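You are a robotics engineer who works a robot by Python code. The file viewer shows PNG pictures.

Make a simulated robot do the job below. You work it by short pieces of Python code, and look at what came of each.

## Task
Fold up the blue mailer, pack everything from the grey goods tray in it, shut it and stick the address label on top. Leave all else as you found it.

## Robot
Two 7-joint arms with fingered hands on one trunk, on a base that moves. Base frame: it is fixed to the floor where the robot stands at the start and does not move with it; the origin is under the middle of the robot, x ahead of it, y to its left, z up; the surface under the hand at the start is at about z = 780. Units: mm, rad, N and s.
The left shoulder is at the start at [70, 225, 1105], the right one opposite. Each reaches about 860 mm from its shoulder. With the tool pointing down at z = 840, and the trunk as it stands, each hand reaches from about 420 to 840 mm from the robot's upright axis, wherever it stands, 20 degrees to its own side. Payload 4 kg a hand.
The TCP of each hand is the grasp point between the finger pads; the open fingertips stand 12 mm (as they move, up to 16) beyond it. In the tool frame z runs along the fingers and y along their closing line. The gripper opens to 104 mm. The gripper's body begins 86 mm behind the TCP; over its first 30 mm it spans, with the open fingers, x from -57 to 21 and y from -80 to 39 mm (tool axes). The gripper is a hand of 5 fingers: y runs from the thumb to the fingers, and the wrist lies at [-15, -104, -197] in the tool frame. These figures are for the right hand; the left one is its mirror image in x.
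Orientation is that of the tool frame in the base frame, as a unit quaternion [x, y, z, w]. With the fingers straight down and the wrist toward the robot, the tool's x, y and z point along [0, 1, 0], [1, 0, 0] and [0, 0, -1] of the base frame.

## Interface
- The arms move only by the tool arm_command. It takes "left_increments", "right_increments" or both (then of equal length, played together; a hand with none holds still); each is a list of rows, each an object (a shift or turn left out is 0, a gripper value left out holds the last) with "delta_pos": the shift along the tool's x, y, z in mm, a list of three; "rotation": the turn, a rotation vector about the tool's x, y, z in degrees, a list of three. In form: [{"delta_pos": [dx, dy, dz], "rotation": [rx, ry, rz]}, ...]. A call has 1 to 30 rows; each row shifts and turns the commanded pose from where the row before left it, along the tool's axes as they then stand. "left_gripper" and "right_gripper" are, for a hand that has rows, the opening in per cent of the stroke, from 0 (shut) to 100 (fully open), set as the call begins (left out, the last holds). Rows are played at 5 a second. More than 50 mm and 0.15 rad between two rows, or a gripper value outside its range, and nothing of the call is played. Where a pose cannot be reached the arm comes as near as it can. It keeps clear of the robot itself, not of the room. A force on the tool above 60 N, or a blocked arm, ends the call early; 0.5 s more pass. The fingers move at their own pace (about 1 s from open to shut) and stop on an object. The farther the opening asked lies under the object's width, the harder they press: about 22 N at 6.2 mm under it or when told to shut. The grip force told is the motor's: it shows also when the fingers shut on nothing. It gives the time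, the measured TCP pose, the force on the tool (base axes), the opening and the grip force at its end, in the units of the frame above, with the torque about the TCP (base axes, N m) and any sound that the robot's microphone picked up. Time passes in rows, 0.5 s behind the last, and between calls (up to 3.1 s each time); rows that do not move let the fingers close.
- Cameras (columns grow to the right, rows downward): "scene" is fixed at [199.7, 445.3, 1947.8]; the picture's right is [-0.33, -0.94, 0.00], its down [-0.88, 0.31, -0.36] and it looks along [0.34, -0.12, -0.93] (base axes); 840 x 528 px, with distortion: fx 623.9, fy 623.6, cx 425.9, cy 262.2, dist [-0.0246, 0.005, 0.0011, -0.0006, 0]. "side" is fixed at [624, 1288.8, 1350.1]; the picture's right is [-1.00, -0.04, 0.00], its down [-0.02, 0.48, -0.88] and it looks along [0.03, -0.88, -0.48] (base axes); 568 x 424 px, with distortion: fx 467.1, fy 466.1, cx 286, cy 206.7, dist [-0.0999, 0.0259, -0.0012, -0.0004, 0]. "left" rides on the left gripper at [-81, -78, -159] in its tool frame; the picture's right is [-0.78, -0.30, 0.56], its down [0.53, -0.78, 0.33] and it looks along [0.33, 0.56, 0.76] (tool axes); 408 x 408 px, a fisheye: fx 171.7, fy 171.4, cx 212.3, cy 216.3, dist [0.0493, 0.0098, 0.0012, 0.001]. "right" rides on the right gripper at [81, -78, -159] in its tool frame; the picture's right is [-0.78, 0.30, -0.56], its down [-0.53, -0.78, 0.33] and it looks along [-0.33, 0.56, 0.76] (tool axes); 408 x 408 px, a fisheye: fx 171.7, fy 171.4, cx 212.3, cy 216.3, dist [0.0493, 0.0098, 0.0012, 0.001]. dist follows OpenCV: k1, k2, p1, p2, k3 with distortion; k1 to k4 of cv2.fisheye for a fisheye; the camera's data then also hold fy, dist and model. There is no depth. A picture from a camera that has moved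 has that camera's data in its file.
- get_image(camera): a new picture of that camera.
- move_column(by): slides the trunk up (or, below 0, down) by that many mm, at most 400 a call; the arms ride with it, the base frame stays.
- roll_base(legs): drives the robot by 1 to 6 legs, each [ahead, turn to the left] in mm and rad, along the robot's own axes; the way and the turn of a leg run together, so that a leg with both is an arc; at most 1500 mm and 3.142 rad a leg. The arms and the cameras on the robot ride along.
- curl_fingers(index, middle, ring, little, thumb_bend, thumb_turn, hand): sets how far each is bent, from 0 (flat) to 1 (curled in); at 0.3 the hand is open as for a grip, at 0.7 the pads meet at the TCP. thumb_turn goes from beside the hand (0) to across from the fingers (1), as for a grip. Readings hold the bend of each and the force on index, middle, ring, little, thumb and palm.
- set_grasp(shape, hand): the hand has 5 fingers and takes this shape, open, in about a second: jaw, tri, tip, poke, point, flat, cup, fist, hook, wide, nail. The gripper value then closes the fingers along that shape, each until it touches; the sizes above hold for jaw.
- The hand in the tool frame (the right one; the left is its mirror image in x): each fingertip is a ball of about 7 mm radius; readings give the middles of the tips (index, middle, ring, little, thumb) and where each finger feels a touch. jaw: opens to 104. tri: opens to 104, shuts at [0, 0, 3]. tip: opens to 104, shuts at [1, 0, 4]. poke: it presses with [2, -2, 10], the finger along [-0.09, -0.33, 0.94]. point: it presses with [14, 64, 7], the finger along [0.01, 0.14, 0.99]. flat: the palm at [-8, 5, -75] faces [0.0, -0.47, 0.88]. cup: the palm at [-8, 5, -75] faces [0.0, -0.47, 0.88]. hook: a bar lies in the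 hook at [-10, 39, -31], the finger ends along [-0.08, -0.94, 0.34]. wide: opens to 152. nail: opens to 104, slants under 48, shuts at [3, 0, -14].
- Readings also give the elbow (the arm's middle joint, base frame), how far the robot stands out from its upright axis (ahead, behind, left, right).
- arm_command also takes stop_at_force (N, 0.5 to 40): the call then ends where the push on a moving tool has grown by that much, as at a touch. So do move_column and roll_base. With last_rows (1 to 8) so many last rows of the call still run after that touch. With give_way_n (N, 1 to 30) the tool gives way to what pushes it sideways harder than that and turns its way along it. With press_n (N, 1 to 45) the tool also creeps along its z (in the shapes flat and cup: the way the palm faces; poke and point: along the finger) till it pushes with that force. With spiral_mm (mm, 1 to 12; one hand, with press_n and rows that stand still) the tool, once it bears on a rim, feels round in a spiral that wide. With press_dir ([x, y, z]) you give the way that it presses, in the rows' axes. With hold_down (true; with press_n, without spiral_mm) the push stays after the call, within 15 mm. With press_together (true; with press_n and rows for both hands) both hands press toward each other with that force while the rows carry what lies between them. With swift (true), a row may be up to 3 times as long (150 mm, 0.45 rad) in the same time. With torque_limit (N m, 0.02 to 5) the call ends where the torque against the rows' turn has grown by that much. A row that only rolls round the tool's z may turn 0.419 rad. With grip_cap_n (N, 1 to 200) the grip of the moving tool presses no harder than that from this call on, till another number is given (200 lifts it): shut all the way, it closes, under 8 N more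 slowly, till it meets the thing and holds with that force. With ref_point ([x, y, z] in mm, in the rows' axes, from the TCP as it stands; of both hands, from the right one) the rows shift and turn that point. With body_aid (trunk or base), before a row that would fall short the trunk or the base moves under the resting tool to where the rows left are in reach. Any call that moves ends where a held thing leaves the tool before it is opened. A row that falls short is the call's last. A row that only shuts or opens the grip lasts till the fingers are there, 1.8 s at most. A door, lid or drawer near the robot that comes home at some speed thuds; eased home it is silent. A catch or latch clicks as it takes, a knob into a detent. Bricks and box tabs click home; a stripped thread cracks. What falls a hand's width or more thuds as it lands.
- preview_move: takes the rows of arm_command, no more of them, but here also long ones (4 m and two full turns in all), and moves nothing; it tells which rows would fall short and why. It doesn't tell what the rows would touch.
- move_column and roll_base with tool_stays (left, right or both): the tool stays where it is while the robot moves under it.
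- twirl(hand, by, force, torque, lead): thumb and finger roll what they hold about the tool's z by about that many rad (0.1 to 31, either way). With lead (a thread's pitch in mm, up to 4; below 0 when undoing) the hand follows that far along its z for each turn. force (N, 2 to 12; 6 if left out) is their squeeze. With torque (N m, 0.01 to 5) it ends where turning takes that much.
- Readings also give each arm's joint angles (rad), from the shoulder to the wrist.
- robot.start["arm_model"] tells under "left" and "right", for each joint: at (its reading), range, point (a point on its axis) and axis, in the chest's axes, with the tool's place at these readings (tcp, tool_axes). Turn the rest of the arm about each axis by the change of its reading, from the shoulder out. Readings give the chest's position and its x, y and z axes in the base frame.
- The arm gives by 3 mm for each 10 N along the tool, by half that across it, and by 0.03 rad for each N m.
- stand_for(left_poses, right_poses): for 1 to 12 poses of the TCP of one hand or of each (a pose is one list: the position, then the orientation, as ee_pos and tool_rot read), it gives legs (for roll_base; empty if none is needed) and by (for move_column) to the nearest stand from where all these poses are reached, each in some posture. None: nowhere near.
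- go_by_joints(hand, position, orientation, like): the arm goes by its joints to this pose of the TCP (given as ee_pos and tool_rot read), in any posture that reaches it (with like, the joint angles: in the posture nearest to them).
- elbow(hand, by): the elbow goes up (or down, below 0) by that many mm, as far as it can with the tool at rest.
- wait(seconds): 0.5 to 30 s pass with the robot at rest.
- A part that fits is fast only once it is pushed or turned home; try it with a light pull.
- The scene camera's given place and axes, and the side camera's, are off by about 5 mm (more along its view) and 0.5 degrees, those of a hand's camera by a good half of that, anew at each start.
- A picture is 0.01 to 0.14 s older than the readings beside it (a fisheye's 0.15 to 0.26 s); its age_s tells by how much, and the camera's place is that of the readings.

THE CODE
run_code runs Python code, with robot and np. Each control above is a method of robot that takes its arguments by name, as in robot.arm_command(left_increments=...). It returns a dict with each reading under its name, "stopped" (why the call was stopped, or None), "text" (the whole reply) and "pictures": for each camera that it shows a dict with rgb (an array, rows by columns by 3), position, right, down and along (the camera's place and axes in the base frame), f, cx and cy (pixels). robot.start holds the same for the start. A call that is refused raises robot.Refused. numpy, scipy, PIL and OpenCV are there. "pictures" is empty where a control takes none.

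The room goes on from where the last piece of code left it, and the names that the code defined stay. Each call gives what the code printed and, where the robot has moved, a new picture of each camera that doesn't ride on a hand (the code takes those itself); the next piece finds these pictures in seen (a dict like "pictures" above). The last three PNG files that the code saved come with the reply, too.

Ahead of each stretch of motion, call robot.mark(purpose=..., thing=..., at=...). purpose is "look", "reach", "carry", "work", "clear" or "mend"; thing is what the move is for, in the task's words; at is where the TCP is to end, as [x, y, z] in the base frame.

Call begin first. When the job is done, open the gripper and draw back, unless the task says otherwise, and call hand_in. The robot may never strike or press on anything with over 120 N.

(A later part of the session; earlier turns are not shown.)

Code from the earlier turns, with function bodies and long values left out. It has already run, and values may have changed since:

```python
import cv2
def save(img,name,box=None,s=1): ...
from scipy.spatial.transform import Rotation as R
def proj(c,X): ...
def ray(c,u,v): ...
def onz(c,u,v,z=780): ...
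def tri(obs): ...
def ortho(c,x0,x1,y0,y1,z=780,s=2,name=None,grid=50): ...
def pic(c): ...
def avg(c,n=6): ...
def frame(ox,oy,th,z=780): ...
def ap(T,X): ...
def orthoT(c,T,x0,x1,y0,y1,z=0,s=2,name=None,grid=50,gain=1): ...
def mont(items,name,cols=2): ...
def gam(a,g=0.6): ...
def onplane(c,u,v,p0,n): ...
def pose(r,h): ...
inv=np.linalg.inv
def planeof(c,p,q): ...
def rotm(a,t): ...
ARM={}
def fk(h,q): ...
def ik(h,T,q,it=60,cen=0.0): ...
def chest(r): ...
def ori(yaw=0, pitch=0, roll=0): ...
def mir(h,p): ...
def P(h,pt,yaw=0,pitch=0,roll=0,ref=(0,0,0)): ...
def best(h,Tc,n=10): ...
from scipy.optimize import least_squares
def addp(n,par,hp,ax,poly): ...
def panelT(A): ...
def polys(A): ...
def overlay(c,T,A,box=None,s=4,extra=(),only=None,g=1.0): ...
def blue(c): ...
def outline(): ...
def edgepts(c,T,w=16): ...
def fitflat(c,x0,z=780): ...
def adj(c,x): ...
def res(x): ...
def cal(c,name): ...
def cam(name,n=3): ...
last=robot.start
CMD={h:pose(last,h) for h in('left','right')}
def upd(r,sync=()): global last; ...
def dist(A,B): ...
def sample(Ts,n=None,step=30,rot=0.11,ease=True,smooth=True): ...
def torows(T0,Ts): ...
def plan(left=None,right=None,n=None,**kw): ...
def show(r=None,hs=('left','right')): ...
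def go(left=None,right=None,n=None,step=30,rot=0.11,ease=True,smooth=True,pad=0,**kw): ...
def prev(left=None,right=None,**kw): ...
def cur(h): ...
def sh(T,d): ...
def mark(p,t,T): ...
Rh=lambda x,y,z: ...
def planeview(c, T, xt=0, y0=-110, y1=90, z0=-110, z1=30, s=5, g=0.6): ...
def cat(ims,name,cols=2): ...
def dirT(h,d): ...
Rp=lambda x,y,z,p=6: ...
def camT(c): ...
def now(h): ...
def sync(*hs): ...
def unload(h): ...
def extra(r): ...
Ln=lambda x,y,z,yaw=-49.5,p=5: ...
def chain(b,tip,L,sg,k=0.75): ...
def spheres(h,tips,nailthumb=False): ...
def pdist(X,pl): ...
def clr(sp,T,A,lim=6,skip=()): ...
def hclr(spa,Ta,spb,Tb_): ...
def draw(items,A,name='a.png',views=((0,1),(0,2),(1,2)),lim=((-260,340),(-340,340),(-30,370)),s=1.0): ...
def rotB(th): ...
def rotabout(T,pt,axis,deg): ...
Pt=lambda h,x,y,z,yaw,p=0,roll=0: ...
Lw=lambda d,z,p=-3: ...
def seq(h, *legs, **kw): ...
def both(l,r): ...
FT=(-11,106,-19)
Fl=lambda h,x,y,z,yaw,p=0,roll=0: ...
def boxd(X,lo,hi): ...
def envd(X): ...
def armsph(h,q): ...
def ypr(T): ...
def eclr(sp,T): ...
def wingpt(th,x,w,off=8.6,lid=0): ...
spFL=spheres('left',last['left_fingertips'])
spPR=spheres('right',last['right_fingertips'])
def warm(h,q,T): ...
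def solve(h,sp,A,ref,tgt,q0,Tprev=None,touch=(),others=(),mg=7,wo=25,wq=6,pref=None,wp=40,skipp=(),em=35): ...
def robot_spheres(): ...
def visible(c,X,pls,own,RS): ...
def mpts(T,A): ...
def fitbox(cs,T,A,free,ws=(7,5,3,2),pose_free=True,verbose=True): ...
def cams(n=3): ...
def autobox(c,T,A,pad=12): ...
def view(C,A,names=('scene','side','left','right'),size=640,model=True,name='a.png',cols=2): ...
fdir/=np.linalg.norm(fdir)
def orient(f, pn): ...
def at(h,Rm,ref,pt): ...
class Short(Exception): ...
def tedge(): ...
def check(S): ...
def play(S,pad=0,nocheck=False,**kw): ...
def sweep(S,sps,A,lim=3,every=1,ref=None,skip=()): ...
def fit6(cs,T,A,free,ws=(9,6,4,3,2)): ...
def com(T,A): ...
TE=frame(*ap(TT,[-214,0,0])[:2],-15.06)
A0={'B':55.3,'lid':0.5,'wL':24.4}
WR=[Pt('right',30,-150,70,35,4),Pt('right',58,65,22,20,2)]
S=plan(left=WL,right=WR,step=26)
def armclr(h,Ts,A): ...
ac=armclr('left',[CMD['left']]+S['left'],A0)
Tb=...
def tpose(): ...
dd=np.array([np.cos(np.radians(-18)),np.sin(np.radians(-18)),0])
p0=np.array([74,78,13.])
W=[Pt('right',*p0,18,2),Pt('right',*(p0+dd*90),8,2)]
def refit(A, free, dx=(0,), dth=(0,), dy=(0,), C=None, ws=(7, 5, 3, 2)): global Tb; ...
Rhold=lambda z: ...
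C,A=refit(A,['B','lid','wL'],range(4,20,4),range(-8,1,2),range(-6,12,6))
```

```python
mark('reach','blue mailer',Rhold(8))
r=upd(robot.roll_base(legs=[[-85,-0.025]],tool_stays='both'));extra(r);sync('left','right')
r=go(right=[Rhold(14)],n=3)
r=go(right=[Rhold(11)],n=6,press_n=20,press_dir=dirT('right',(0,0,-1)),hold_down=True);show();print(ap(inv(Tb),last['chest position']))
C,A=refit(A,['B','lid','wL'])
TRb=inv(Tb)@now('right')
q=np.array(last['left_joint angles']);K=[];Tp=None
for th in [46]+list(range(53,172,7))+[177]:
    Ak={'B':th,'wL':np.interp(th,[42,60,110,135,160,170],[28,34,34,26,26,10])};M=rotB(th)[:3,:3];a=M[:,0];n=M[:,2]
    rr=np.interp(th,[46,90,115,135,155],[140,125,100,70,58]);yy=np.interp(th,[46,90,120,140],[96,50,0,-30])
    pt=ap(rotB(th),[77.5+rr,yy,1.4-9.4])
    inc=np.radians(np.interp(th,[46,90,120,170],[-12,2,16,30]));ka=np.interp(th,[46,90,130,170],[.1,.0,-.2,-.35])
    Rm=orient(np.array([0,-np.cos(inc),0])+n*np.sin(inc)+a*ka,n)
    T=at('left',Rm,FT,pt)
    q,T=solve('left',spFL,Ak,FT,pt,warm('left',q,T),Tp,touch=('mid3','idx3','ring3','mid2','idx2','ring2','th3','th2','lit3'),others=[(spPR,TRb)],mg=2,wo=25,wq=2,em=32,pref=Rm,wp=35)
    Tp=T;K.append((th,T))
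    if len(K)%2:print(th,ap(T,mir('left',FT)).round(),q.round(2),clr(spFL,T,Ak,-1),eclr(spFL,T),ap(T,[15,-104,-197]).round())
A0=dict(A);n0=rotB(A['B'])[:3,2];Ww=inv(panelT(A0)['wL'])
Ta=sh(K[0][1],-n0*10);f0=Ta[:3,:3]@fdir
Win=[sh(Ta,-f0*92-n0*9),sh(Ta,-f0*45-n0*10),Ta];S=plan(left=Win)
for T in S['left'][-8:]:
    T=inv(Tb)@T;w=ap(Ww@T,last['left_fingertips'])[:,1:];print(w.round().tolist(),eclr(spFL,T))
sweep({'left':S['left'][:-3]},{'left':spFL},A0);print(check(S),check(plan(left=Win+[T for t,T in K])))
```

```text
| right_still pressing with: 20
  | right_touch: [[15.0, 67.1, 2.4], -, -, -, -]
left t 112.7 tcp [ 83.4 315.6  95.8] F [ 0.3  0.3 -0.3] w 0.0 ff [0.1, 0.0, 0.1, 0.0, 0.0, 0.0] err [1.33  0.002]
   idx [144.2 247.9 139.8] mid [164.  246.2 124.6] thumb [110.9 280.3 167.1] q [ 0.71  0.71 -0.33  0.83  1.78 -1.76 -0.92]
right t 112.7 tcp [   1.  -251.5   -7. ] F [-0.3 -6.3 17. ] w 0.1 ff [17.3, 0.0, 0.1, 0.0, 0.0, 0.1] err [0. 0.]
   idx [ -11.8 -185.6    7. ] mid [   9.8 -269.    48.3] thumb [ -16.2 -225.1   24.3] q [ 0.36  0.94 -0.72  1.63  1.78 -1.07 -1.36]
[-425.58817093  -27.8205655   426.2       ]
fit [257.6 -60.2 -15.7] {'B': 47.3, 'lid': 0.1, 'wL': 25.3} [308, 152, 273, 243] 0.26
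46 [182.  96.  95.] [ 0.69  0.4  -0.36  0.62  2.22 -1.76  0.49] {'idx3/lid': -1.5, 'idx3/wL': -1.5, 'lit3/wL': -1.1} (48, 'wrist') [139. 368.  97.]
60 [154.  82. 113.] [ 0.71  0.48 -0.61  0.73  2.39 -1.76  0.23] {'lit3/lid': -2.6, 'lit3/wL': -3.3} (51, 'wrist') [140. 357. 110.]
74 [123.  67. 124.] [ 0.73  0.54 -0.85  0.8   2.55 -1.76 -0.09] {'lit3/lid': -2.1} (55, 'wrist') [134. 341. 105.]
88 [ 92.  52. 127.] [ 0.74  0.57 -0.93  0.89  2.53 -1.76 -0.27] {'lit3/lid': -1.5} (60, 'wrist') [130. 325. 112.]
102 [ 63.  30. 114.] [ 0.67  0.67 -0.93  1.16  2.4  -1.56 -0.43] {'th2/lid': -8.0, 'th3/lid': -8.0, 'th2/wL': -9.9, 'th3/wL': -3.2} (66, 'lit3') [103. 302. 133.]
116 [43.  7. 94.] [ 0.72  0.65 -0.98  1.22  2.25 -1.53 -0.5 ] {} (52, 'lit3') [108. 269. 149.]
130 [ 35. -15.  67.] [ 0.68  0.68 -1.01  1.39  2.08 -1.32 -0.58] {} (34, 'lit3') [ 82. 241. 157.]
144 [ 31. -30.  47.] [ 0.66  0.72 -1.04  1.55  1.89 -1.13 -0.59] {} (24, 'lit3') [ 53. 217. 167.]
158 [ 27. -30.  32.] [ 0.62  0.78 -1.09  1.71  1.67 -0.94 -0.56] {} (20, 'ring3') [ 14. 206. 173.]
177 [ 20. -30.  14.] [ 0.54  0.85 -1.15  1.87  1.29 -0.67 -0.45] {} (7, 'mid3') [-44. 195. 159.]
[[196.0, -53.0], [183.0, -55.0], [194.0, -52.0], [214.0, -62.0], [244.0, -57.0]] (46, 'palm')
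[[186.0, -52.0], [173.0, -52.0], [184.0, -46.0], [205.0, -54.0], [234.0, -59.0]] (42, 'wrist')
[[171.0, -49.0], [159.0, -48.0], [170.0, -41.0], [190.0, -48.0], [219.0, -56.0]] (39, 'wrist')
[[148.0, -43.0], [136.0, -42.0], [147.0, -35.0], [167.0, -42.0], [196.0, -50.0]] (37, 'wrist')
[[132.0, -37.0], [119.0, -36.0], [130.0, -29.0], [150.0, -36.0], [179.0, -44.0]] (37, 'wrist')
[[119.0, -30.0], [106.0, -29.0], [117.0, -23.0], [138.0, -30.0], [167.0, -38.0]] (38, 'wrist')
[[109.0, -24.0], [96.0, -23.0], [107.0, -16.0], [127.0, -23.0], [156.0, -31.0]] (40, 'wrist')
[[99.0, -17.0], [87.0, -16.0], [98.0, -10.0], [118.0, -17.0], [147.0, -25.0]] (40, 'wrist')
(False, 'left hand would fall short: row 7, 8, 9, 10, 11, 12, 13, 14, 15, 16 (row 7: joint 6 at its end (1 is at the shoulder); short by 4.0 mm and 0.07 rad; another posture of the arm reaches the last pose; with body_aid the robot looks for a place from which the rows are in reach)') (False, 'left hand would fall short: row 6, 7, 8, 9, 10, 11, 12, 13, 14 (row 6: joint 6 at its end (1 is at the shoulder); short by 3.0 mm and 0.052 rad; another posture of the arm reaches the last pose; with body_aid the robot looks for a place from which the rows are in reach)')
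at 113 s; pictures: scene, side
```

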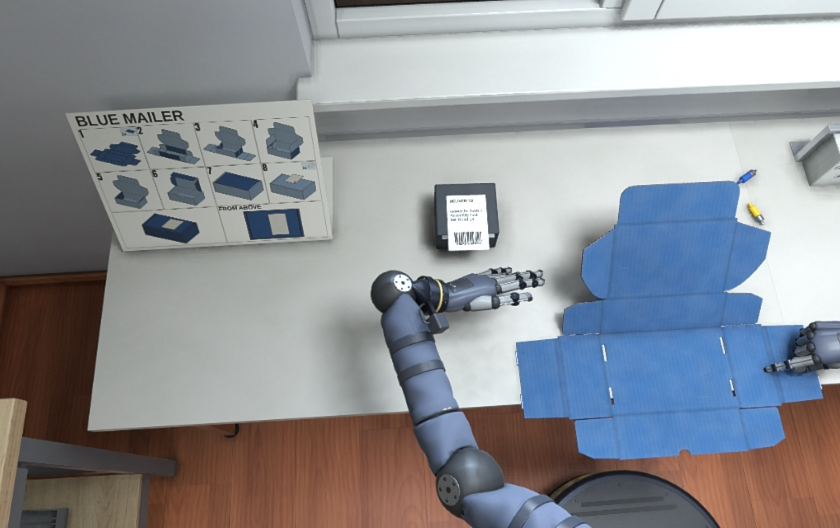

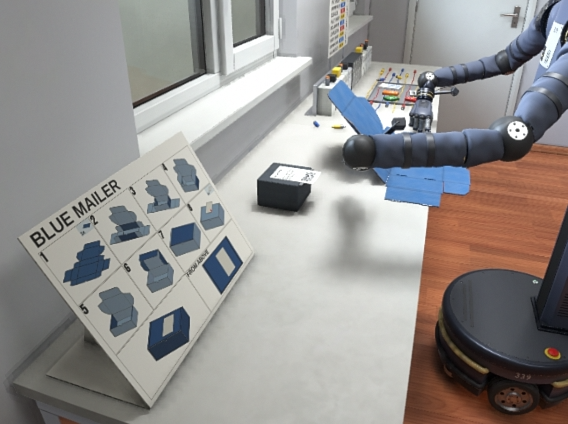

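```python
QM=np.array([.25,.25,.25,.75,.25,.48,.25])
def solve(h,sp,A,ref,tgt,q0,Tprev=None,touch=(),others=(),mg=7,wo=25,wq=6,pref=None,wp=40,skipp=(),em=35):
    lo,hi=ARM[h]['rng'].T;pls={k:v for k,v in polys(A).items() if k not in skipp};nm,X0,rad=sp;ref=mir(h,ref)
    M=np.array([0.0 if n in touch else mg if n not in('cam','wrist','palm') else mg+8 for n in nm]+[25]*7)
    ME=np.array([1.0 if n in touch else 6 if n not in('cam','wrist','palm') else em*(.6 if n=='palm' else 1) for n in nm]+[em]*7)
    OX=[(ap(T,s[1]),s[2]) for s,T in others];C=inv(Tb)@chest(last)
    def f(q):
        T,XA,rA=armsph(h,q);X=np.vstack([ap(T,X0),XA]);r=np.r_[rad,rA]
        d=np.min([pdist(X,pl) for pl in pls.values()],0)-r-1.4
        res=[(ap(T,ref)-tgt)*2,np.maximum(M-d,0),np.maximum(ME-(envd(X)-r),0),np.maximum(QM-(q-lo),0)*90,np.maximum(np.where(np.arange(7)==3,.2,QM)-(hi-q),0)*90,(q-q0)*wq]
        Xc=ap(inv(C),X[:-2]);res.append(np.maximum(175+r[:-2]-np.hypot(Xc[:,0],Xc[:,1]*0.85),0)*.5)
        for Xo,ro in OX:res.append(np.maximum(25-(np.linalg.norm(X[:,None]-Xo[None],axis=2)-ro[None]).min(1)+r,0)*.7)
        if Tprev is not None:res.append(R.from_matrix(Tprev[:3,:3].T@T[:3,:3]).as_rotvec()*wo)
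        if pref is not None:res.append(R.from_matrix(pref.T@T[:3,:3]).as_rotvec()*wp)
        return np.concatenate(res)
    o=least_squares(f,q0,max_nfev=40,x_scale=0.2);return o.x,armsph(h,o.x)[0]
q=np.array(last['left_joint angles']);K=[];Tp=None
for th in [46]+list(range(53,172,7))+[177]:
    Ak={'B':th,'wL':np.interp(th,[42,60,110,135,160,170],[33,38,38,26,26,10])};M=rotB(th)[:3,:3];a=M[:,0];n=M[:,2]
    rr=np.interp(th,[46,90,115,135,155],[140,125,100,70,58]);yy=np.interp(th,[46,90,120,140],[98,60,15,-10])
    pt=ap(rotB(th),[77.5+rr,yy,1.4-9.4])
    inc=np.radians(np.interp(th,[46,90,120,170],[-20,-5,14,30]));ka=np.interp(th,[46,90,130,170],[.2,.05,-.15,-.3])
    Rm=orient(np.array([0,-np.cos(inc),0])+n*np.sin(inc)+a*ka,n)
    T=at('left',Rm,FT,pt)
    q,T=solve('left',spFL,Ak,FT,pt,warm('left',q,T),Tp,touch=('mid3','idx3','ring3','mid2','idx2','ring2','th3','th2','lit3'),others=[(spPR,TRb)],mg=2,wo=25,wq=2,em=32,pref=Rm,wp=35)
    Tp=T;K.append((th,T))
    if len(K)%2:print(th,ap(T,mir('left',FT)).round(),q.round(2),clr(spFL,T,Ak,-2),eclr(spFL,T),ap(T,[15,-104,-197]).round())
Ta=sh(K[0][1],-n0*10);f0=Ta[:3,:3]@fdir
Win=[sh(Ta,-f0*92-n0*9),sh(Ta,-f0*45-n0*10),Ta];S=plan(left=Win)
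for T in S['left'][-7:]:
    T=inv(Tb)@T;w=ap(Ww@T,last['left_fingertips'])[:,1:];print(w.round().tolist(),eclr(spFL,T))
sweep({'left':S['left'][:-3]},{'left':spFL},A0);print(check(S),check(plan(left=Win+[T for t,T in K])))
```

```text
46 [182.  99.  95.] [ 0.53  0.48 -0.37  0.91  2.32 -1.53  0.51] {'lit3/wL': -2.6} (48, 'wrist') [104. 363.  96.]
60 [154.  86. 113.] [ 0.55  0.58 -0.61  0.97  2.55 -1.53  0.26] {'lit3/lid': -5.0, 'lit3/wL': -7.8} (48, 'wrist') [ 97. 355.  96.]
74 [123.  75. 124.] [ 0.63  0.68 -0.8   1.07  2.56 -1.53  0.07] {'lit3/lid': -6.9, 'lit3/wL': -6.9} (79, 'lit3') [103. 350. 129.]
88 [ 93.  62. 127.] [ 0.71  0.71 -1.    1.09  2.62 -1.56 -0.28] {'lit3/lid': -3.1} (77, 'lit3') [102. 338. 125.]
102 [ 63.  42. 114.] [ 0.68  0.74 -1.    1.23  2.47 -1.47 -0.51] {'th3/lid': -7.1, 'th2/wL': -9.6, 'th3/wL': -5.5} (66, 'lit3') [ 88. 316. 134.]
116 [43. 21. 94.] [ 0.81  0.69 -1.2   1.16  2.45 -1.5  -0.67] {} (50, 'lit3') [107. 286. 132.]
130 [35.  3. 67.] [ 0.79  0.73 -1.21  1.32  2.29 -1.29 -0.75] {} (32, 'lit3') [ 84. 262. 143.]
144 [ 31. -10.  47.] [ 0.79  0.78 -1.25  1.48  2.12 -1.08 -0.78] {} (23, 'lit3') [ 60. 241. 156.]
158 [ 27. -10.  32.] [ 0.78  0.85 -1.29  1.65  1.9  -0.87 -0.75] {} (19, 'lit3') [ 25. 230. 167.]
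177 [ 20. -10.  14.] [ 0.74  0.92 -1.38  1.83  1.53 -0.57 -0.61] {} (7, 'mid3') [-32. 218. 159.]
[[192.0, -44.0], [177.0, -44.0], [186.0, -37.0], [204.0, -43.0], [242.0, -46.0]] (40, 'wrist')
[[177.0, -41.0], [163.0, -42.0], [171.0, -34.0], [190.0, -38.0], [227.0, -45.0]] (38, 'wrist')
[[154.0, -38.0], [140.0, -38.0], [148.0, -30.0], [167.0, -35.0], [204.0, -41.0]] (36, 'wrist')
[[137.0, -34.0], [123.0, -34.0], [131.0, -26.0], [150.0, -31.0], [187.0, -37.0]] (36, 'wrist')
[[124.0, -29.0], [110.0, -29.0], [118.0, -21.0], [137.0, -26.0], [174.0, -32.0]] (37, 'wrist')
[[113.0, -23.0], [99.0, -23.0], [107.0, -16.0], [126.0, -20.0], [163.0, -26.0]] (39, 'wrist')
[[104.0, -18.0], [89.0, -18.0], [98.0, -10.0], [116.0, -15.0], [154.0, -21.0]] (41, 'wrist')
(True, 'every row is in reach') (True, 'every row is in reach')
at 113 s; pictures: scene, side
```

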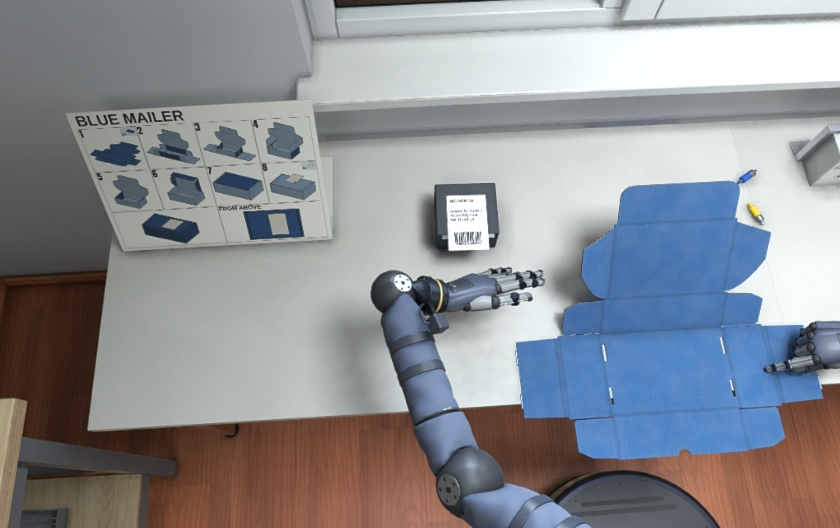

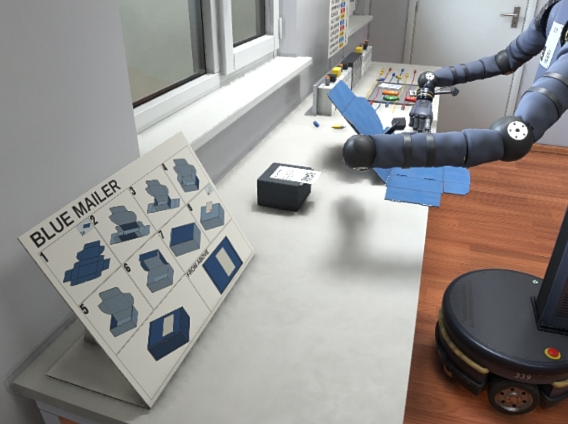

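```python
Kd=dict(K);mark('reach','blue mailer',Ta);r=play(S)
W=[T for t,T in K[1:] if t<=137 and t!=102];mark('work','blue mailer',W[-1])
r=go(left=W,n=25,pad=3);show()
C=cams();T_,A_=fitbox(list(C.values()),Tb,{'B':136,'lid':1,'wL':26},['B','lid','wL']);view(C,A_,('scene','right'),size=520)
```

```text
| right_still pressing with: 20
  | right_touch: [[16.1, 64.0, 3.5], -, -, -, -]
  | left_mean force: [1.16, 0.66, 1.97]
  | left_touch: [[-12.1, 95.2, -19.3], [9.8, 104.7, -15.2], -, -, -]
  | right_mean force: [-0.13, 0.46, 20.37]
  | right_still pressing with: 20
  | right_touch: [[15.7, 64.4, 3.4], -, -, -, -]
left t 124.3 tcp [-22.9  83.8  36.2] F [1.2 0.4 1.3] w 0.0 ff [1.2, 0.8, 0.1, 0.0, 0.0, 0.0] err [1.815 0.009]
   idx [21.1  1.1 74.1] mid [37.2 -6.4 57.7] thumb [  1.1  41.7 105.4] q [ 0.48  0.56 -0.64  1.38  1.8  -1.48 -0.64]
right t 124.3 tcp [   0.5 -250.8   -4.4] F [ 0.   0.  20.9] w 0.1 ff [20.4, 0.1, 0.0, 0.0, 0.1, 0.0] err [4.309 0.016]
   idx [ -11.6 -188.2    7.8] mid [   9.6 -269.1   50.6] thumb [ -16.8 -225.    27.4] q [ 0.36  0.94 -0.71  1.63  1.79 -1.07 -1.37]
fit [257.2 -60.5 -15.6] {'B': 132.7, 'lid': 0.2, 'wL': 22.9} [172, 168, 111, 286] 0.32
at 124 s; pictures: scene, side, a.png
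```

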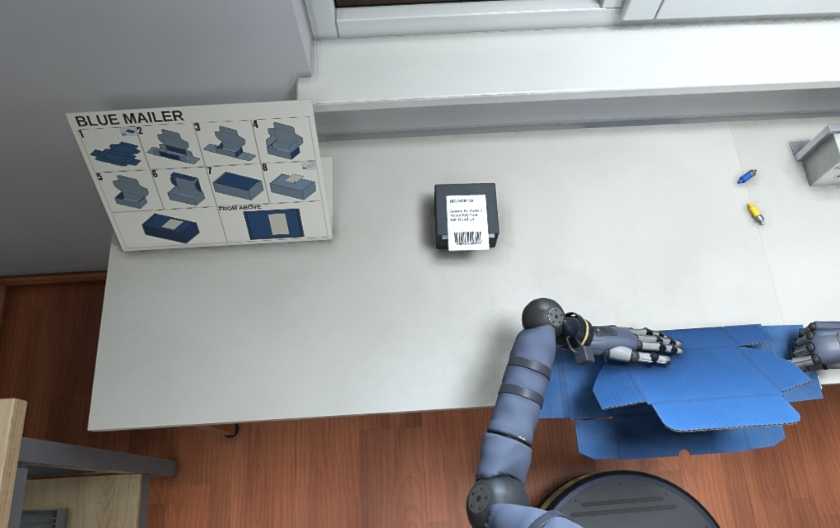

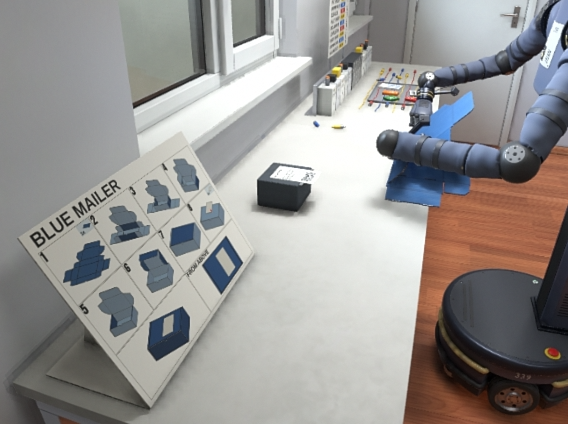

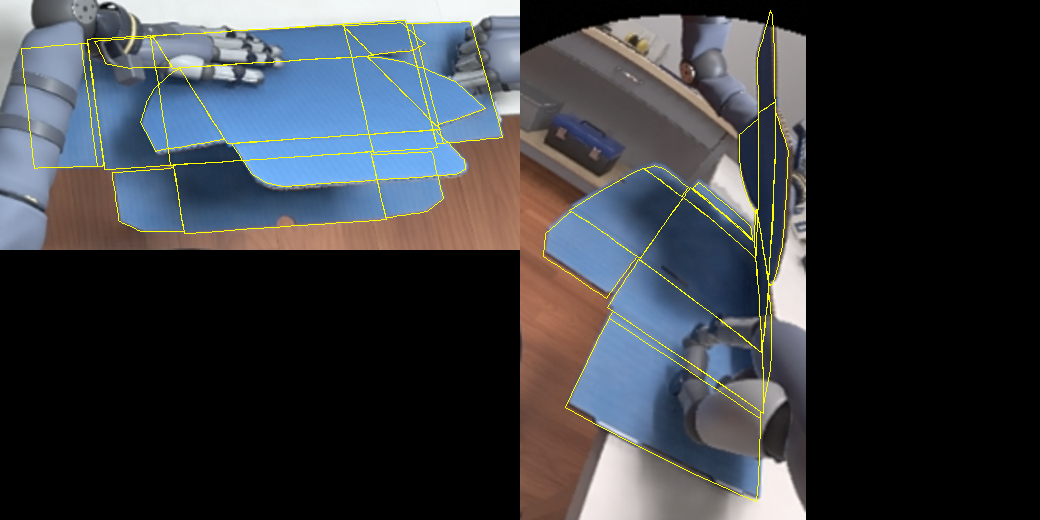

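```python
W=[T for t,T in K if t>137];mark('work','blue mailer',W[-1])
r=go(left=W,n=12,ease=False,pad=3,stop_at_force=10);show()
C=cams();T_,A_=fitbox(list(C.values()),Tb,{'B':172,'lid':-2,'wL':15},['B','lid','wL']);view(C,A_,('scene','right'),size=520)
```

```text
| left_touch: [[-12.4, 95.3, -20.1], [11.5, 102.9, -12.9], -, -, -]
  | right_still pressing with: 20
  | right_touch: [[14.8, 63.8, 4.9], -, -, -, -]
STOPPED: stopped in row 7 (left hand): the force on the tool changed by as much as was asked; the commanded pose now lies on the row's line, as far along as the tool got
left t 126.1 tcp [-19.2  80.8  22.4] F [ 1.6 -0.4  4. ] w 0.0 ff [2.8, 1.6, 0.0, 0.0, 0.1, 0.1] err [0. 0.]
   idx [16.2 -3.2 66.1] mid [33.9 -7.1 49.7] thumb [-13.6  33.4  92.1] q [ 0.39  0.62 -0.62  1.57  1.65 -1.3  -0.72]
right t 126.1 tcp [   0.4 -250.6   -4.2] F [-0.6  1.  19.8] w 0.1 ff [19.7, 0.0, 0.0, 0.0, 0.0, 0.0] err [4.588 0.016]
   idx [ -11.7 -188.1    8. ] mid [   9.5 -268.9   50.8] thumb [ -16.8 -224.8   27.6] q [ 0.36  0.94 -0.71  1.63  1.79 -1.07 -1.37]
fit [257.  -61.1 -15.6] {'B': 163.7, 'lid': 17.7, 'wL': 25.9} [104, 113, 53, 193] 0.32
at 126 s; pictures: scene, side, a.png
```

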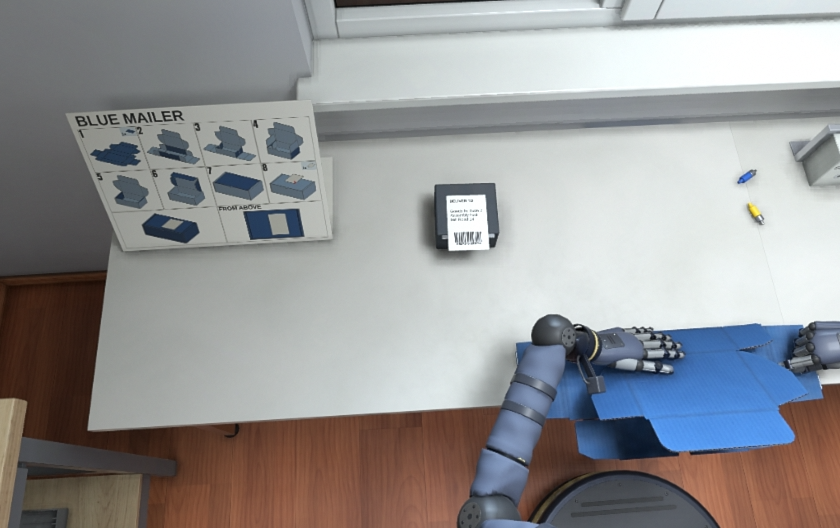

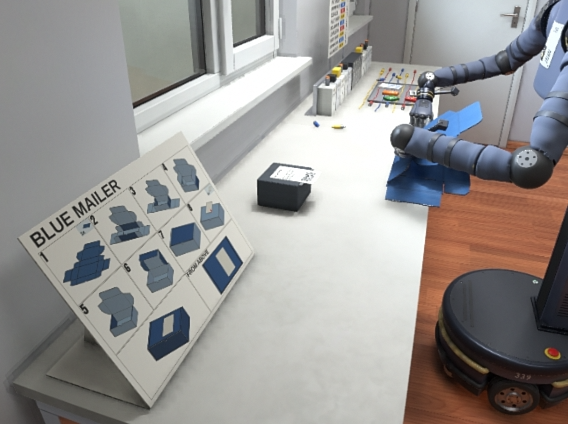

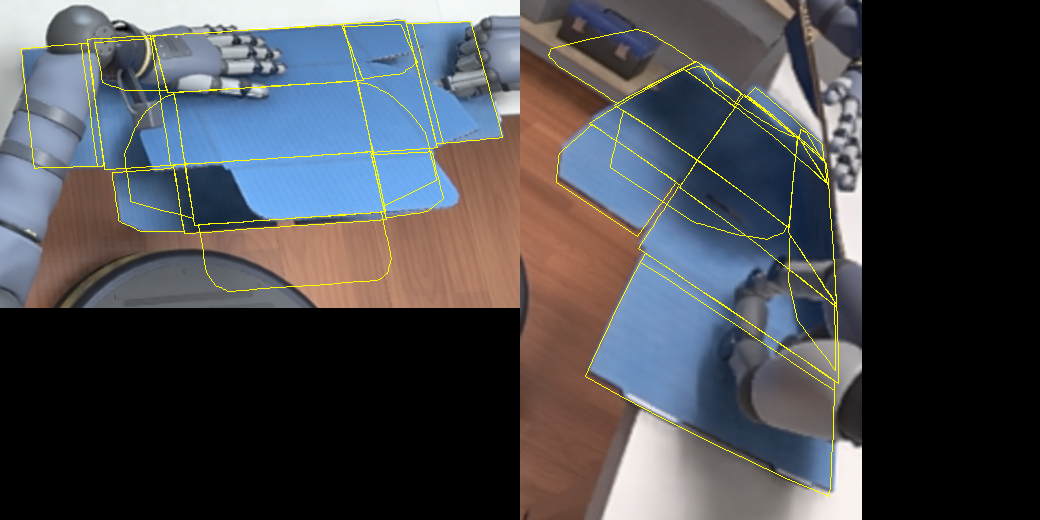

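```python
T_,A_=fitbox(list(C.values()),Tb,{'B':140,'lid':1,'wL':24},['B','lid','wL'])
for t in(1.5,4,4):
    r=upd(robot.wait(seconds=t));print(r['time'],(Tb[:3,:3].T@r['left_mean force']).round(2) if 'left_mean force' in r else r['left_ft_force'],r['left_finger forces'])
print(r['text'][-900:])
C=cams();T_,A_=fitbox(list(C.values()),Tb,A_,['B','lid','wL'])
```

```text
fit [257.1 -61.  -15.6] {'B': 138.9, 'lid': 2.4, 'wL': 22.0} [151, 167, 95, 274] 0.34
127.6 [ 1.83 -0.83  4.13] [3.2, 0.1, 0.0, 0.1, 0.0, 0.0]
131.6 [ 1.48 -0.26  3.42] [3.5, 0.0, 0.0, 0.0, 0.1, 0.0]
135.6 [ 1.42 -0.53  3.17] [3.5, 0.0, 0.0, 0.0, 0.0, 0.0]
1.5, 775.8]
right_tool_rot: [0.152, 0.984, 0.094, 0.014]
right_ft_force: [0.6, -0.1, 20.6]
right_mean force: [-0.14, 1.0, 20.4]
right_still pressing with: 20
right_wrist_torque: [1.34, -0.12, 0.06]
right_width: 96.0
right_finger_force: 0.0
right_shape: point
right_bend: [0.29, 1.0, 1.0, 1.0, 0.99, 0.87]
right_finger forces: [20.7, 0.0, 0.0, 0.0, 0.1, 0.0]
right_fingertips: [[14.1, 63.3, -0.2], [-9.6, -7.3, -57.4], [-24.8, -10.8, -63.6], [-37.8, -10.4, -66.9], [18.1, 30.8, -26.4]]
right_touch: [[14.8, 63.9, 4.0], -, -, -, -]
right_joint angles: [0.361, 0.937, -0.714, 1.63, 1.789, -1.073, -1.372]
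right_elbow: [-134.2, -484.3, 1019.3]
trunk travel left (down, up): [-702.0, 238.0]
robot x, y, heading: [-158.6, 24.1, -0.268]
stands out: [518.0, 270.0, 488.0, 561.0]
chest position: [-162.7, 26.4, 1207.2]
chest axes: [[0.9647, -0.2633, 0.0017], [0.2633, 0.9647, -0.0008], [-0.0015, 0.0012, 1.0]]
fit [257.2 -60.3 -15.6] {'B': 138.9, 'lid': 3.2, 'wL': 22.0} [155, 166, 105, 271] 0.38
at 136 s; pictures: scene, side
```

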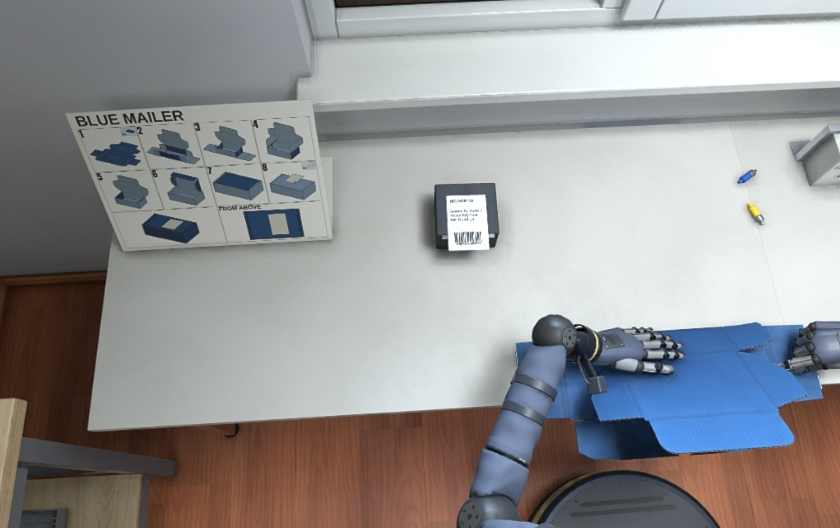

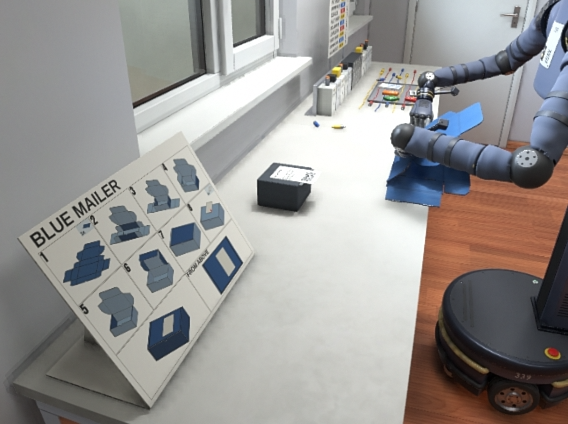

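```python
sync('left')
W=[Kd[t] for t in(130,116,88,74,60)];Te=W[-1];fe=Te[:3,:3]@fdir;ne=rotB(60)[:3,2]
W+=[sh(Te,-fe*45-ne*12),sh(Te,-fe*105-ne*10)]
S=plan(left=W,step=28,rot=.12);print(len(S['left']));sweep({'left':S['left'][-4:]},{'left':spFL},{'B':62,'wL':24})
mark('clear','blue mailer',W[-1])
r=play(S);show()
C=cams()
for b in(60,72,84):T_,A_=fitbox(list(C.values()),Tb,{'B':b,'lid':0,'wL':23},['B','lid','wL'])
```

```text
23
  | right_still pressing with: 20
  | right_touch: [[16.5, 62.9, 4.4], -, -, -, -]
left t 140.7 tcp [ 63.5 243.1 154.7] F [ 0.3 -0.2 -0.3] w 0.0 ff [0.1, 0.0, 0.1, 0.1, 0.0, 0.1] err [2.411 0.014]
   idx [146.7 198.6 123.9] mid [139.5 186.9 103.3] thumb [147.8 246.  149.3] q [ 0.57  0.61 -0.43  0.71  2.43 -1.83  0.25]
right t 140.7 tcp [   0.3 -250.2   -4.3] F [ 0.4  0.9 21.3] w 96.0 ff [20.6, 0.1, 0.0, 0.0, 0.0, 0.0] err [4.852 0.016]
   idx [ -11.5 -188.5    7.7] mid [   9.4 -268.5   50.7] thumb [ -16.9 -224.4   27.5] q [ 0.36  0.93 -0.71  1.63  1.79 -1.08 -1.37]
fit [256.2 -60.4 -15.5] {'B': 72.3, 'lid': -20.6, 'wL': 43.0} [211, 160, 39, 226] 0.42
fit [256.4 -59.8 -15.5] {'B': 78.3, 'lid': 1.1, 'wL': 7.1} [339, 261, 128, 293] 0.31
fit [256.3 -60.  -15.5] {'B': 78.0, 'lid': 1.5, 'wL': 24.3} [345, 241, 133, 296] 0.3
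at 141 s; pictures: scene, side
```

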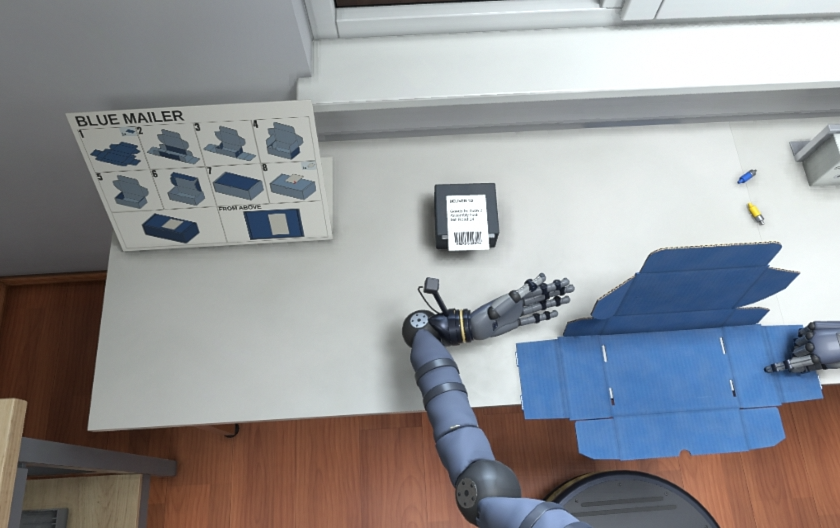

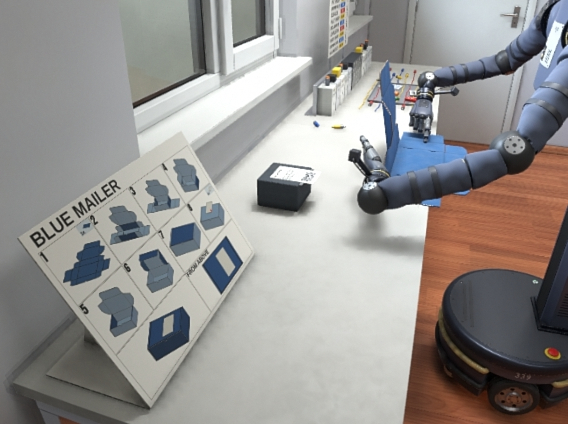

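```python
Tb,A=fitbox(list(C.values()),Tb,{'B':78,'lid':1.5,'wL':24},['B','lid','wL']);unload('right');sync('left')
Rh2=lambda z:Pt('right',6,-62,z,86,4)
Lm=Fl('left',-50,185,95,-42,8)
WL=[sh(cur('left'),(-5,45,10)),sh(sample([cur('left'),Lm],2,ease=False)[0],(0,60,25)),Lm]
WR=[sh(cur('right'),(0,0,18)),Pt('right',0,-125,34,87,5),Rh2(15)]
S=plan(left=WL,right=WR,step=32,rot=.125);sweep(S,{'left':spFL,'right':spPR},A,lim=8,skip=('idx3',));print(len(S['left']))
print(clr(spPR,Rh2(7.5),{**A,'F':139},20,skip=('idx3',)))
mark('reach','blue mailer',Lm);r=play(S)
r=upd(robot.roll_base(legs=[[-110,0]],tool_stays='right'));extra(r);sync('left','right')
r=go(right=[Rh2(11)],n=6,press_n=22,press_dir=dirT('right',(0,0,-1)),hold_down=True);show();print(ap(inv(Tb),last['chest position']))
C,A=refit(A,['B','lid','wL']);print(tpose())
TRb=inv(Tb)@now('right');q=np.array(last['left_joint angles']);K=[];Tp=cur('left')
for th in [-1,0,15,30,50,70,90,110,125,139]:
    Ak={**A,'F':max(th,0)};M=panelT(Ak)['F']
    pt=ap(M,[-77.5-np.interp(th,[0,30,139],[64,58,55]),40,1.4-np.interp(th,[0,30],[19,9.4])]) if th>=0 else np.array([-180,55,-14.])
    Rm=ori(-35,np.interp(th,[0,60,139],[14,10,-3]));T=at('left',Rm,FT,pt)
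    q,T=solve('left',spFL,Ak,FT,pt,warm('left',q,T),Tp,touch=('mid3','idx3','ring3','mid2','idx2','ring2','lit3'),others=[(spPR,TRb)],mg=3,wo=10,wq=2,em=25,pref=Rm,wp=60)
    Tp=T;K.append((th,T));print(th,ypr(T),ap(T,mir('left',FT)).round(),q.round(2),clr(spFL,T,Ak,1),eclr(spFL,T),hclr(spFL,T,spPR,TRb)[0])
print(check(plan(left=[T for t,T in K])))
```

```text
fit [256.3 -60.  -15.5] {'B': 78.0, 'lid': 1.5, 'wL': 24.3} [345, 240, 133, 298] 0.3
0 ('right', [1.0, -249.0, -8.0], {}, (-4, 'idx3'))
1 ('right', [1.0, -249.0, -5.0], {}, (-1, 'idx3'))
2 ('right', [1.0, -249.0, -1.0], {}, (3, 'idx3'))
3 ('right', [1.0, -249.0, 3.0], {}, (7, 'idx3'))
4 ('right', [1.0, -249.0, 7.0], {}, (11, 'idx3'))
23 ('right', [14.0, -124.0, 13.0], {}, (12, 'idx3'))
24
{'idx2/base': 18.7, 'idx1/F': 16.2, 'idx2/F': 16.7, 'th2/F': 13.1, 'th3/F': 15.8, 'th1/eFR': 13.9, 'th2/eFR': 12.7, 'th3/eFR': 16.2}
  | right_still pressing with: 22
  | right_touch: [[16.3, 66.7, 2.6], -, -, -, -]
left t 152.0 tcp [-247.1  245.    66. ] F [-1.  -0.2  0.7] w 0.0 ff [0.0, 0.0, 0.0, 0.0, 0.1, 0.0] err [4.346e+00 3.000e-03]
   idx [-186.2  173.5  103.2] mid [-164.   185.2   99.2] thumb [-236.2  181.3  120.5] q [-0.94  0.91  0.39  2.4   1.17 -0.73 -0.46]
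right t 152.0 tcp [  15.8 -125.3   -0.7] F [-2.7 -3.8 16.2] w 0.0 ff [16.8, 0.0, 0.0, 0.1, 0.0, 0.0] err [0. 0.]
   idx [  5.4 -59.2   8.2] mid [  24.5 -139.5   55.6] thumb [ -0.3 -96.4  28.9] q [ 0.73  0.47 -0.85  1.24  1.49 -1.15 -1.15]
[-536.33828346  -29.94576136  425.        ]
fit [256.2 -67.6 -15.1] {'B': 77.1, 'lid': 1.0, 'wL': 24.5} [327, 374, 222, 224] 0.33
(array([48.3, 25. ]), 0.0)
-1 [-43.  13.  -4.] [-180.   55.  -14.] [-0.61  0.59 -0.3   2.16  0.64 -0.56 -0.39] {'idx2/table': -4.5, 'idx3/table': -15.6, 'mid1/table': -0.0, 'mid2/table': -12.4, 'mid3/table': -21.1, 'ring2/table': -8.6, 'ring3/table': -19.5, 'lit2/table': -3.8, 'lit3/table': -14.0, 'th1/table': -2.5, 'th2/table': -7.3, 'th3/table': -6.3} (116, 'ring3') 200
0 [-37.  19.  -7.] [-142.   40.  -20.] [-0.52  0.49 -0.37  2.03  0.62 -0.41 -0.35] {'ring2/F': -2.1, 'lit2/F': -0.4, 'idx1/table': -2.5, 'idx2/table': -12.2, 'idx3/table': -21.5, 'mid1/table': -10.6, 'mid2/table': -20.1, 'mid3/table': -26.8, 'ring1/table': -7.4, 'ring2/table': -17.8, 'ring3/table': -27.1, 'lit1/table': -8.2, 'lit2/table': -16.5, 'lit3/table': -25.4, 'palm/table': -1.6, 'th1/table': -19.4, 'th2/table': -19.7, 'th3/table': -18.7, 'wrist/table': -5.5} (81, 'ring3') 162
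15 [-36.  19.  -7.] [-141.   40.    1.] [-0.55  0.45 -0.31  2.12  0.59 -0.52 -0.34] {'ring2/F': -2.8, 'ring3/F': -0.4, 'lit2/F': -0.4, 'lit3/F': 0.1, 'idx3/table': -0.4, 'mid2/table': 0.9, 'mid3/table': -6.0, 'ring3/table': -6.3, 'lit3/table': -4.5} (80, 'ring3') 159
30 [-35.  18.  -7.] [-134.   40.   20.] [-0.57  0.38 -0.27  2.19  0.52 -0.63 -0.31] {'ring2/F': -2.8, 'ring3/F': -2.2, 'lit2/F': -0.4, 'lit3/F': 0.1} (76, 'ring3') 153
50 [-33.  13.  -2.] [-123.   40.   38.] [-0.53  0.28 -0.25  2.3   0.34 -0.88 -0.25] {'ring2/F': -1.8, 'ring3/F': -2.0} (74, 'ring3') 147
70 [-34.  10.  -1.] [-107.   40.   51.] [-0.44  0.26 -0.26  2.33  0.31 -1.04 -0.23] {'ring3/F': -3.6} (70, 'ring3') 136
90 [-34.   6.  -0.] [-88.  40.  58.] [-0.31  0.24 -0.27  2.33  0.3  -1.23 -0.2 ] {'ring3/F': -3.6} (63, 'mid3') 123
110 [-34.   2.   0.] [-68.  40.  57.] [-0.18  0.22 -0.29  2.29  0.29 -1.38 -0.17] {'ring3/F': -2.2} (54, 'mid3') 111
125 [-35.  -1.   0.] [-54.  40.  52.] [-0.1   0.21 -0.29  2.24  0.31 -1.45 -0.17] {'ring3/F': -0.9} (46, 'mid3') 102
139 [-35.  -3.   0.] [-42.  40.  45.] [-0.05  0.2  -0.3   2.19  0.32 -1.49 -0.17] {'ring3/F': 0.8} (38, 'mid3') 95
(True, 'every row is in reach')
at 152 s; pictures: scene, side
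```

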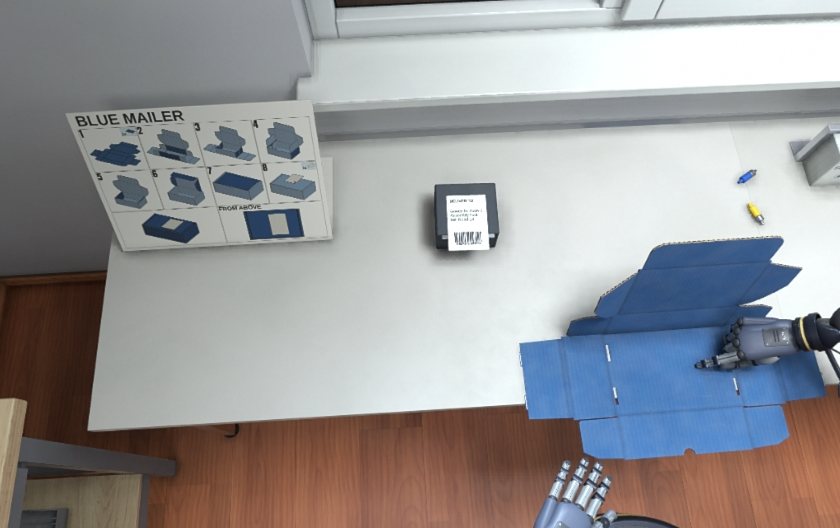

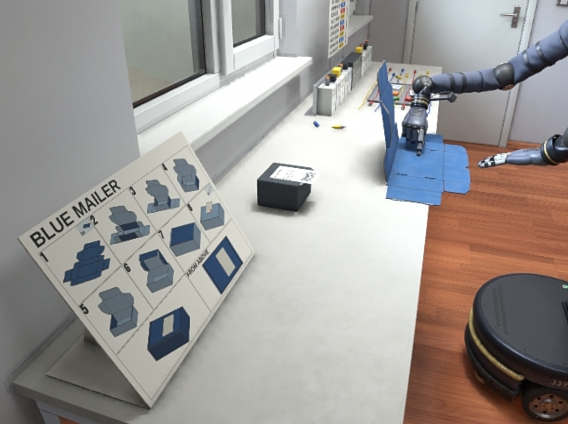

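```python
def clr(sp,T,A,lim=6,skip=()):
    n,X,r=sp;X=ap(T,X);out={}
    for k,pl in polys(A).items():
        d=pdist(X,pl)-r-1.4
        for i in np.where(d<lim)[0]:
            if n[i] in skip:continue
            key=n[i]+'/'+k;out[key]=min(out.get(key,99),round(float(d[i]),1))
    return out
Kd=dict(K);sync('left')
Win=[sh(Kd[-1],(-8,45,45)),sh(Kd[-1],(0,0,-4)),Kd[0]]
S=plan(left=Win,step=24);sweep({'left':S['left'][:-1]},{'left':spFL},A,lim=5);print(len(S['left']))
bad=any(min(clr(spFL,inv(Tb)@T,A,5).values(),default=9)<2 for T in S['left'][:-1])
if not bad:
    mark('reach','blue mailer',Kd[0]);r=play(S)
    mark('work','blue mailer',Kd[125]);r=go(left=[Kd[t] for t in(15,30,50,70,90,110,125)],n=16,pad=3);show()
    C=cams();T_,A_=fitbox(list(C.values()),Tb,{**A,'F':124},['F','B','lid','eFL','eFR']);view(C,A_,('scene','right'),size=520)
```

```text
11 ('left', [-236.0, 89.0, -70.0], {'ring2/F': 1.6, 'ring3/F': 2.6, 'lit2/F': 3.0, 'lit3/F': 3.5}, (90, 'ring3'))
13
at 152 s; pictures: none, as the robot has not moved
```

```python
mark('reach','blue mailer',Kd[0]);r=play(S)
mark('work','blue mailer',Kd[125]);r=go(left=[Kd[t] for t in(15,30,50,70,90,110,125)],n=16,pad=3);show()
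C=cams();T_,A_=fitbox(list(C.values()),Tb,{**A,'F':124},['F','B','lid','eFL','eFR']);view(C,A_,('scene','right'),size=520)
```

```text
| right_still pressing with: 22
  | right_touch: [[16.7, 66.3, 4.0], -, -, -, -]
  | left_mean force: [-2.52, 0.85, 0.49]
  | left_touch: [-, -, [39.1, 110.2, -33.5], -, -]
  | right_mean force: [3.78, 0.48, 20.66]
  | right_still pressing with: 22
  | right_touch: [[15.6, 66.2, 5.3], -, -, -, -]
left t 160.2 tcp [-146.4   90.5   35. ] F [-2.3 -0.1  1.4] w 0.0 ff [0.0, 0.0, 2.3, 0.0, 0.0, 0.0] err [1.406 0.006]
   idx [-74.7  27.2  57.1] mid [-53.7  38.9  53.1] thumb [-122.    24.    81.2] q [-0.1   0.23 -0.31  2.24  0.32 -1.43 -0.16]
right t 160.2 tcp [ 1.600e+01 -1.142e+02 -1.000e-01] F [ 4.6  0.9 19.9] w 96.2 ff [20.5, 0.1, 0.1, 0.0, 0.0, 0.0] err [4.879 0.022]
   idx [  7.8 -51.    8.1] mid [  24.2 -129.4   56. ] thumb [  0.5 -85.3  29.9] q [ 0.72  0.47 -0.84  1.24  1.49 -1.14 -1.15]
fit [263.4 -68.9 -17.8] {'B': 76.1, 'lid': 1.5, 'wL': 24.5, 'F': 117.7, 'eFL': 0.1, 'eFR': -1.1} [344, 362, 150, 226] 0.26
at 160 s; pictures: scene, side, a.png
```

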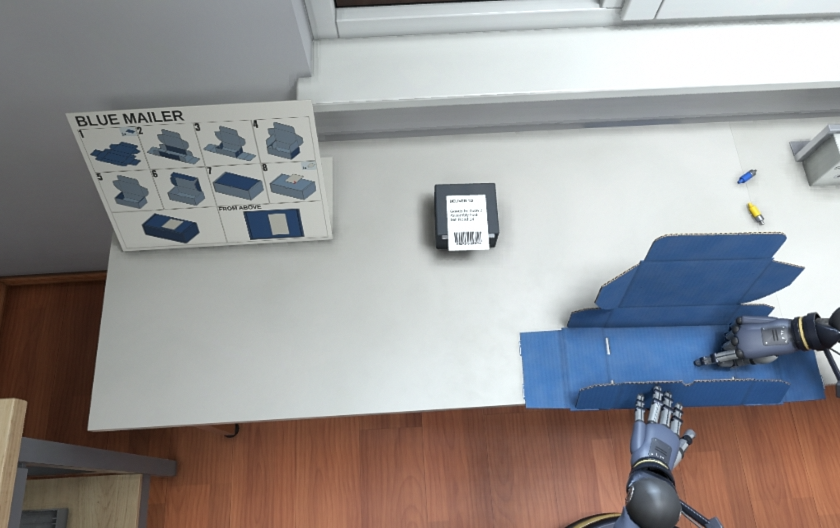

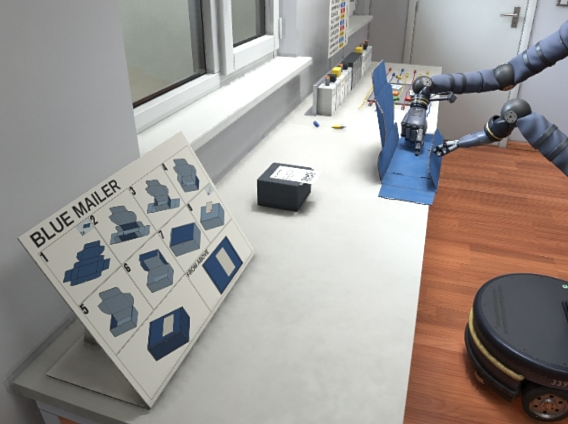

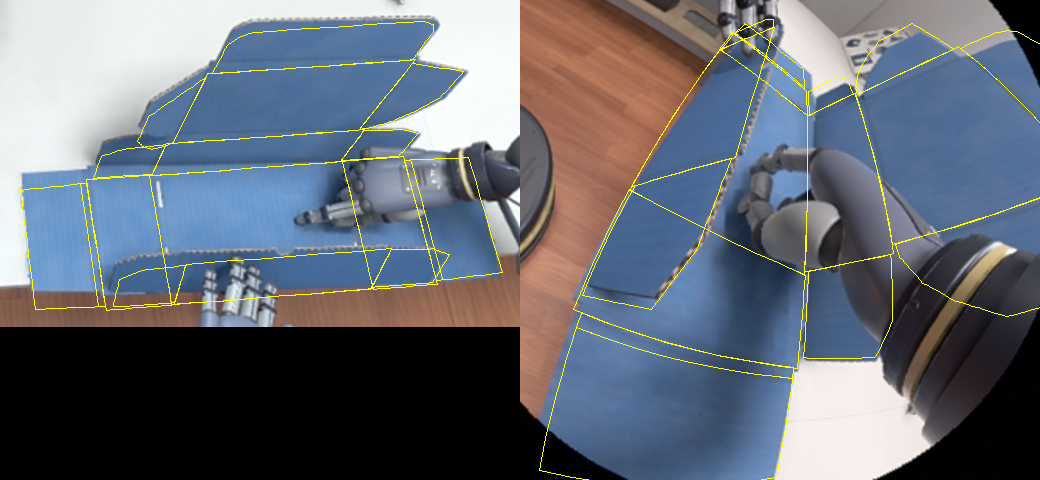

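```python
Tb=T_;A=A_;T0=cur('left');print(clr(spPR,inv(Tb)@now('right'),{**A,'F':140},15,skip=('idx3',)))
RT=mir('left',[-32.8,98.3,-23.9]);p0=ap(T0,RT)
W=[sh(T0,ap(rotm(np.array([0,1.,0]),np.radians(d)).tolist() and rotabout(np.eye(4),[-77.5,0,1.4],[0,1,0],d),p0)-p0) for d in(10,20,28)]
mark('work','blue mailer',W[-1])
r=go(left=W,n=8,ease=False,stop_at_force=5);show()
for t in(1,4,4,4):
    r=upd(robot.wait(seconds=t));print(r['time'],(Tb[:3,:3].T@r['left_mean force']).round(2),r['left_finger forces'])
C=cams();Tb,A=fitbox(list(C.values()),Tb,{**A,'F':137},['F','B','lid','eFL','eFR'])
```

```text
{'idx1/F': 13.4, 'idx2/F': 13.9, 'th2/F': 12.0, 'th1/eFR': 11.0, 'th2/eFR': 12.3}
  | left_touch: [-, [14.5, 113.5, -19.3], [37.1, 103.5, -21.4], -, -]
  | right_still pressing with: 22
  | right_touch: [[17.3, 64.7, 5.6], -, -, -, -]
STOPPED: stopped in row 8 (left hand): the force on the tool changed by as much as was asked; the commanded pose now lies on the row's line, as far along as the tool got
left t 162.7 tcp [-137.9   83.2   23.9] F [-2.3 -1.1  2.3] w 0.0 ff [0.1, 2.1, 1.7, 0.1, 0.0, 0.0] err [0. 0.]
   idx [-63.4  22.   48.9] mid [-42.6  35.8  45.2] thumb [-111.4   18.3   71.1] q [-0.06  0.23 -0.3   2.16  0.33 -1.37 -0.18]
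right t 162.7 tcp [  14.3 -114.     0.2] F [ 4.6  1.9 20.7] w 96.2 ff [21.0, 0.0, 0.1, 0.1, 0.0, 0.1] err [5.201 0.024]
   idx [  3.7 -52.8   8.6] mid [  23.1 -128.9   56.2] thumb [ -2.6 -86.   30.2] q [ 0.72  0.47 -0.84  1.23  1.49 -1.14 -1.15]
163.7 [-3.62  0.55  3.45] [0.0, 4.3, 1.4, 0.1, 0.0, 0.1]
167.7 [-3.03  0.51  4.16] [0.1, 5.0, 0.2, 0.1, 0.1, 0.1]
171.7 [-2.54  0.33  4.47] [0.0, 4.7, 0.0, 0.1, 0.0, 0.0]
175.7 [-2.91  0.8   3.91] [0.0, 3.3, 1.3, 0.0, 0.1, 0.0]
fit [263.4 -69.2 -17.8] {'B': 76.2, 'lid': 1.3, 'wL': 24.5, 'F': 139.9, 'eFL': -6.2, 'eFR': -7.4} [325, 365, 167, 224] 0.26
at 176 s; pictures: scene, side
```

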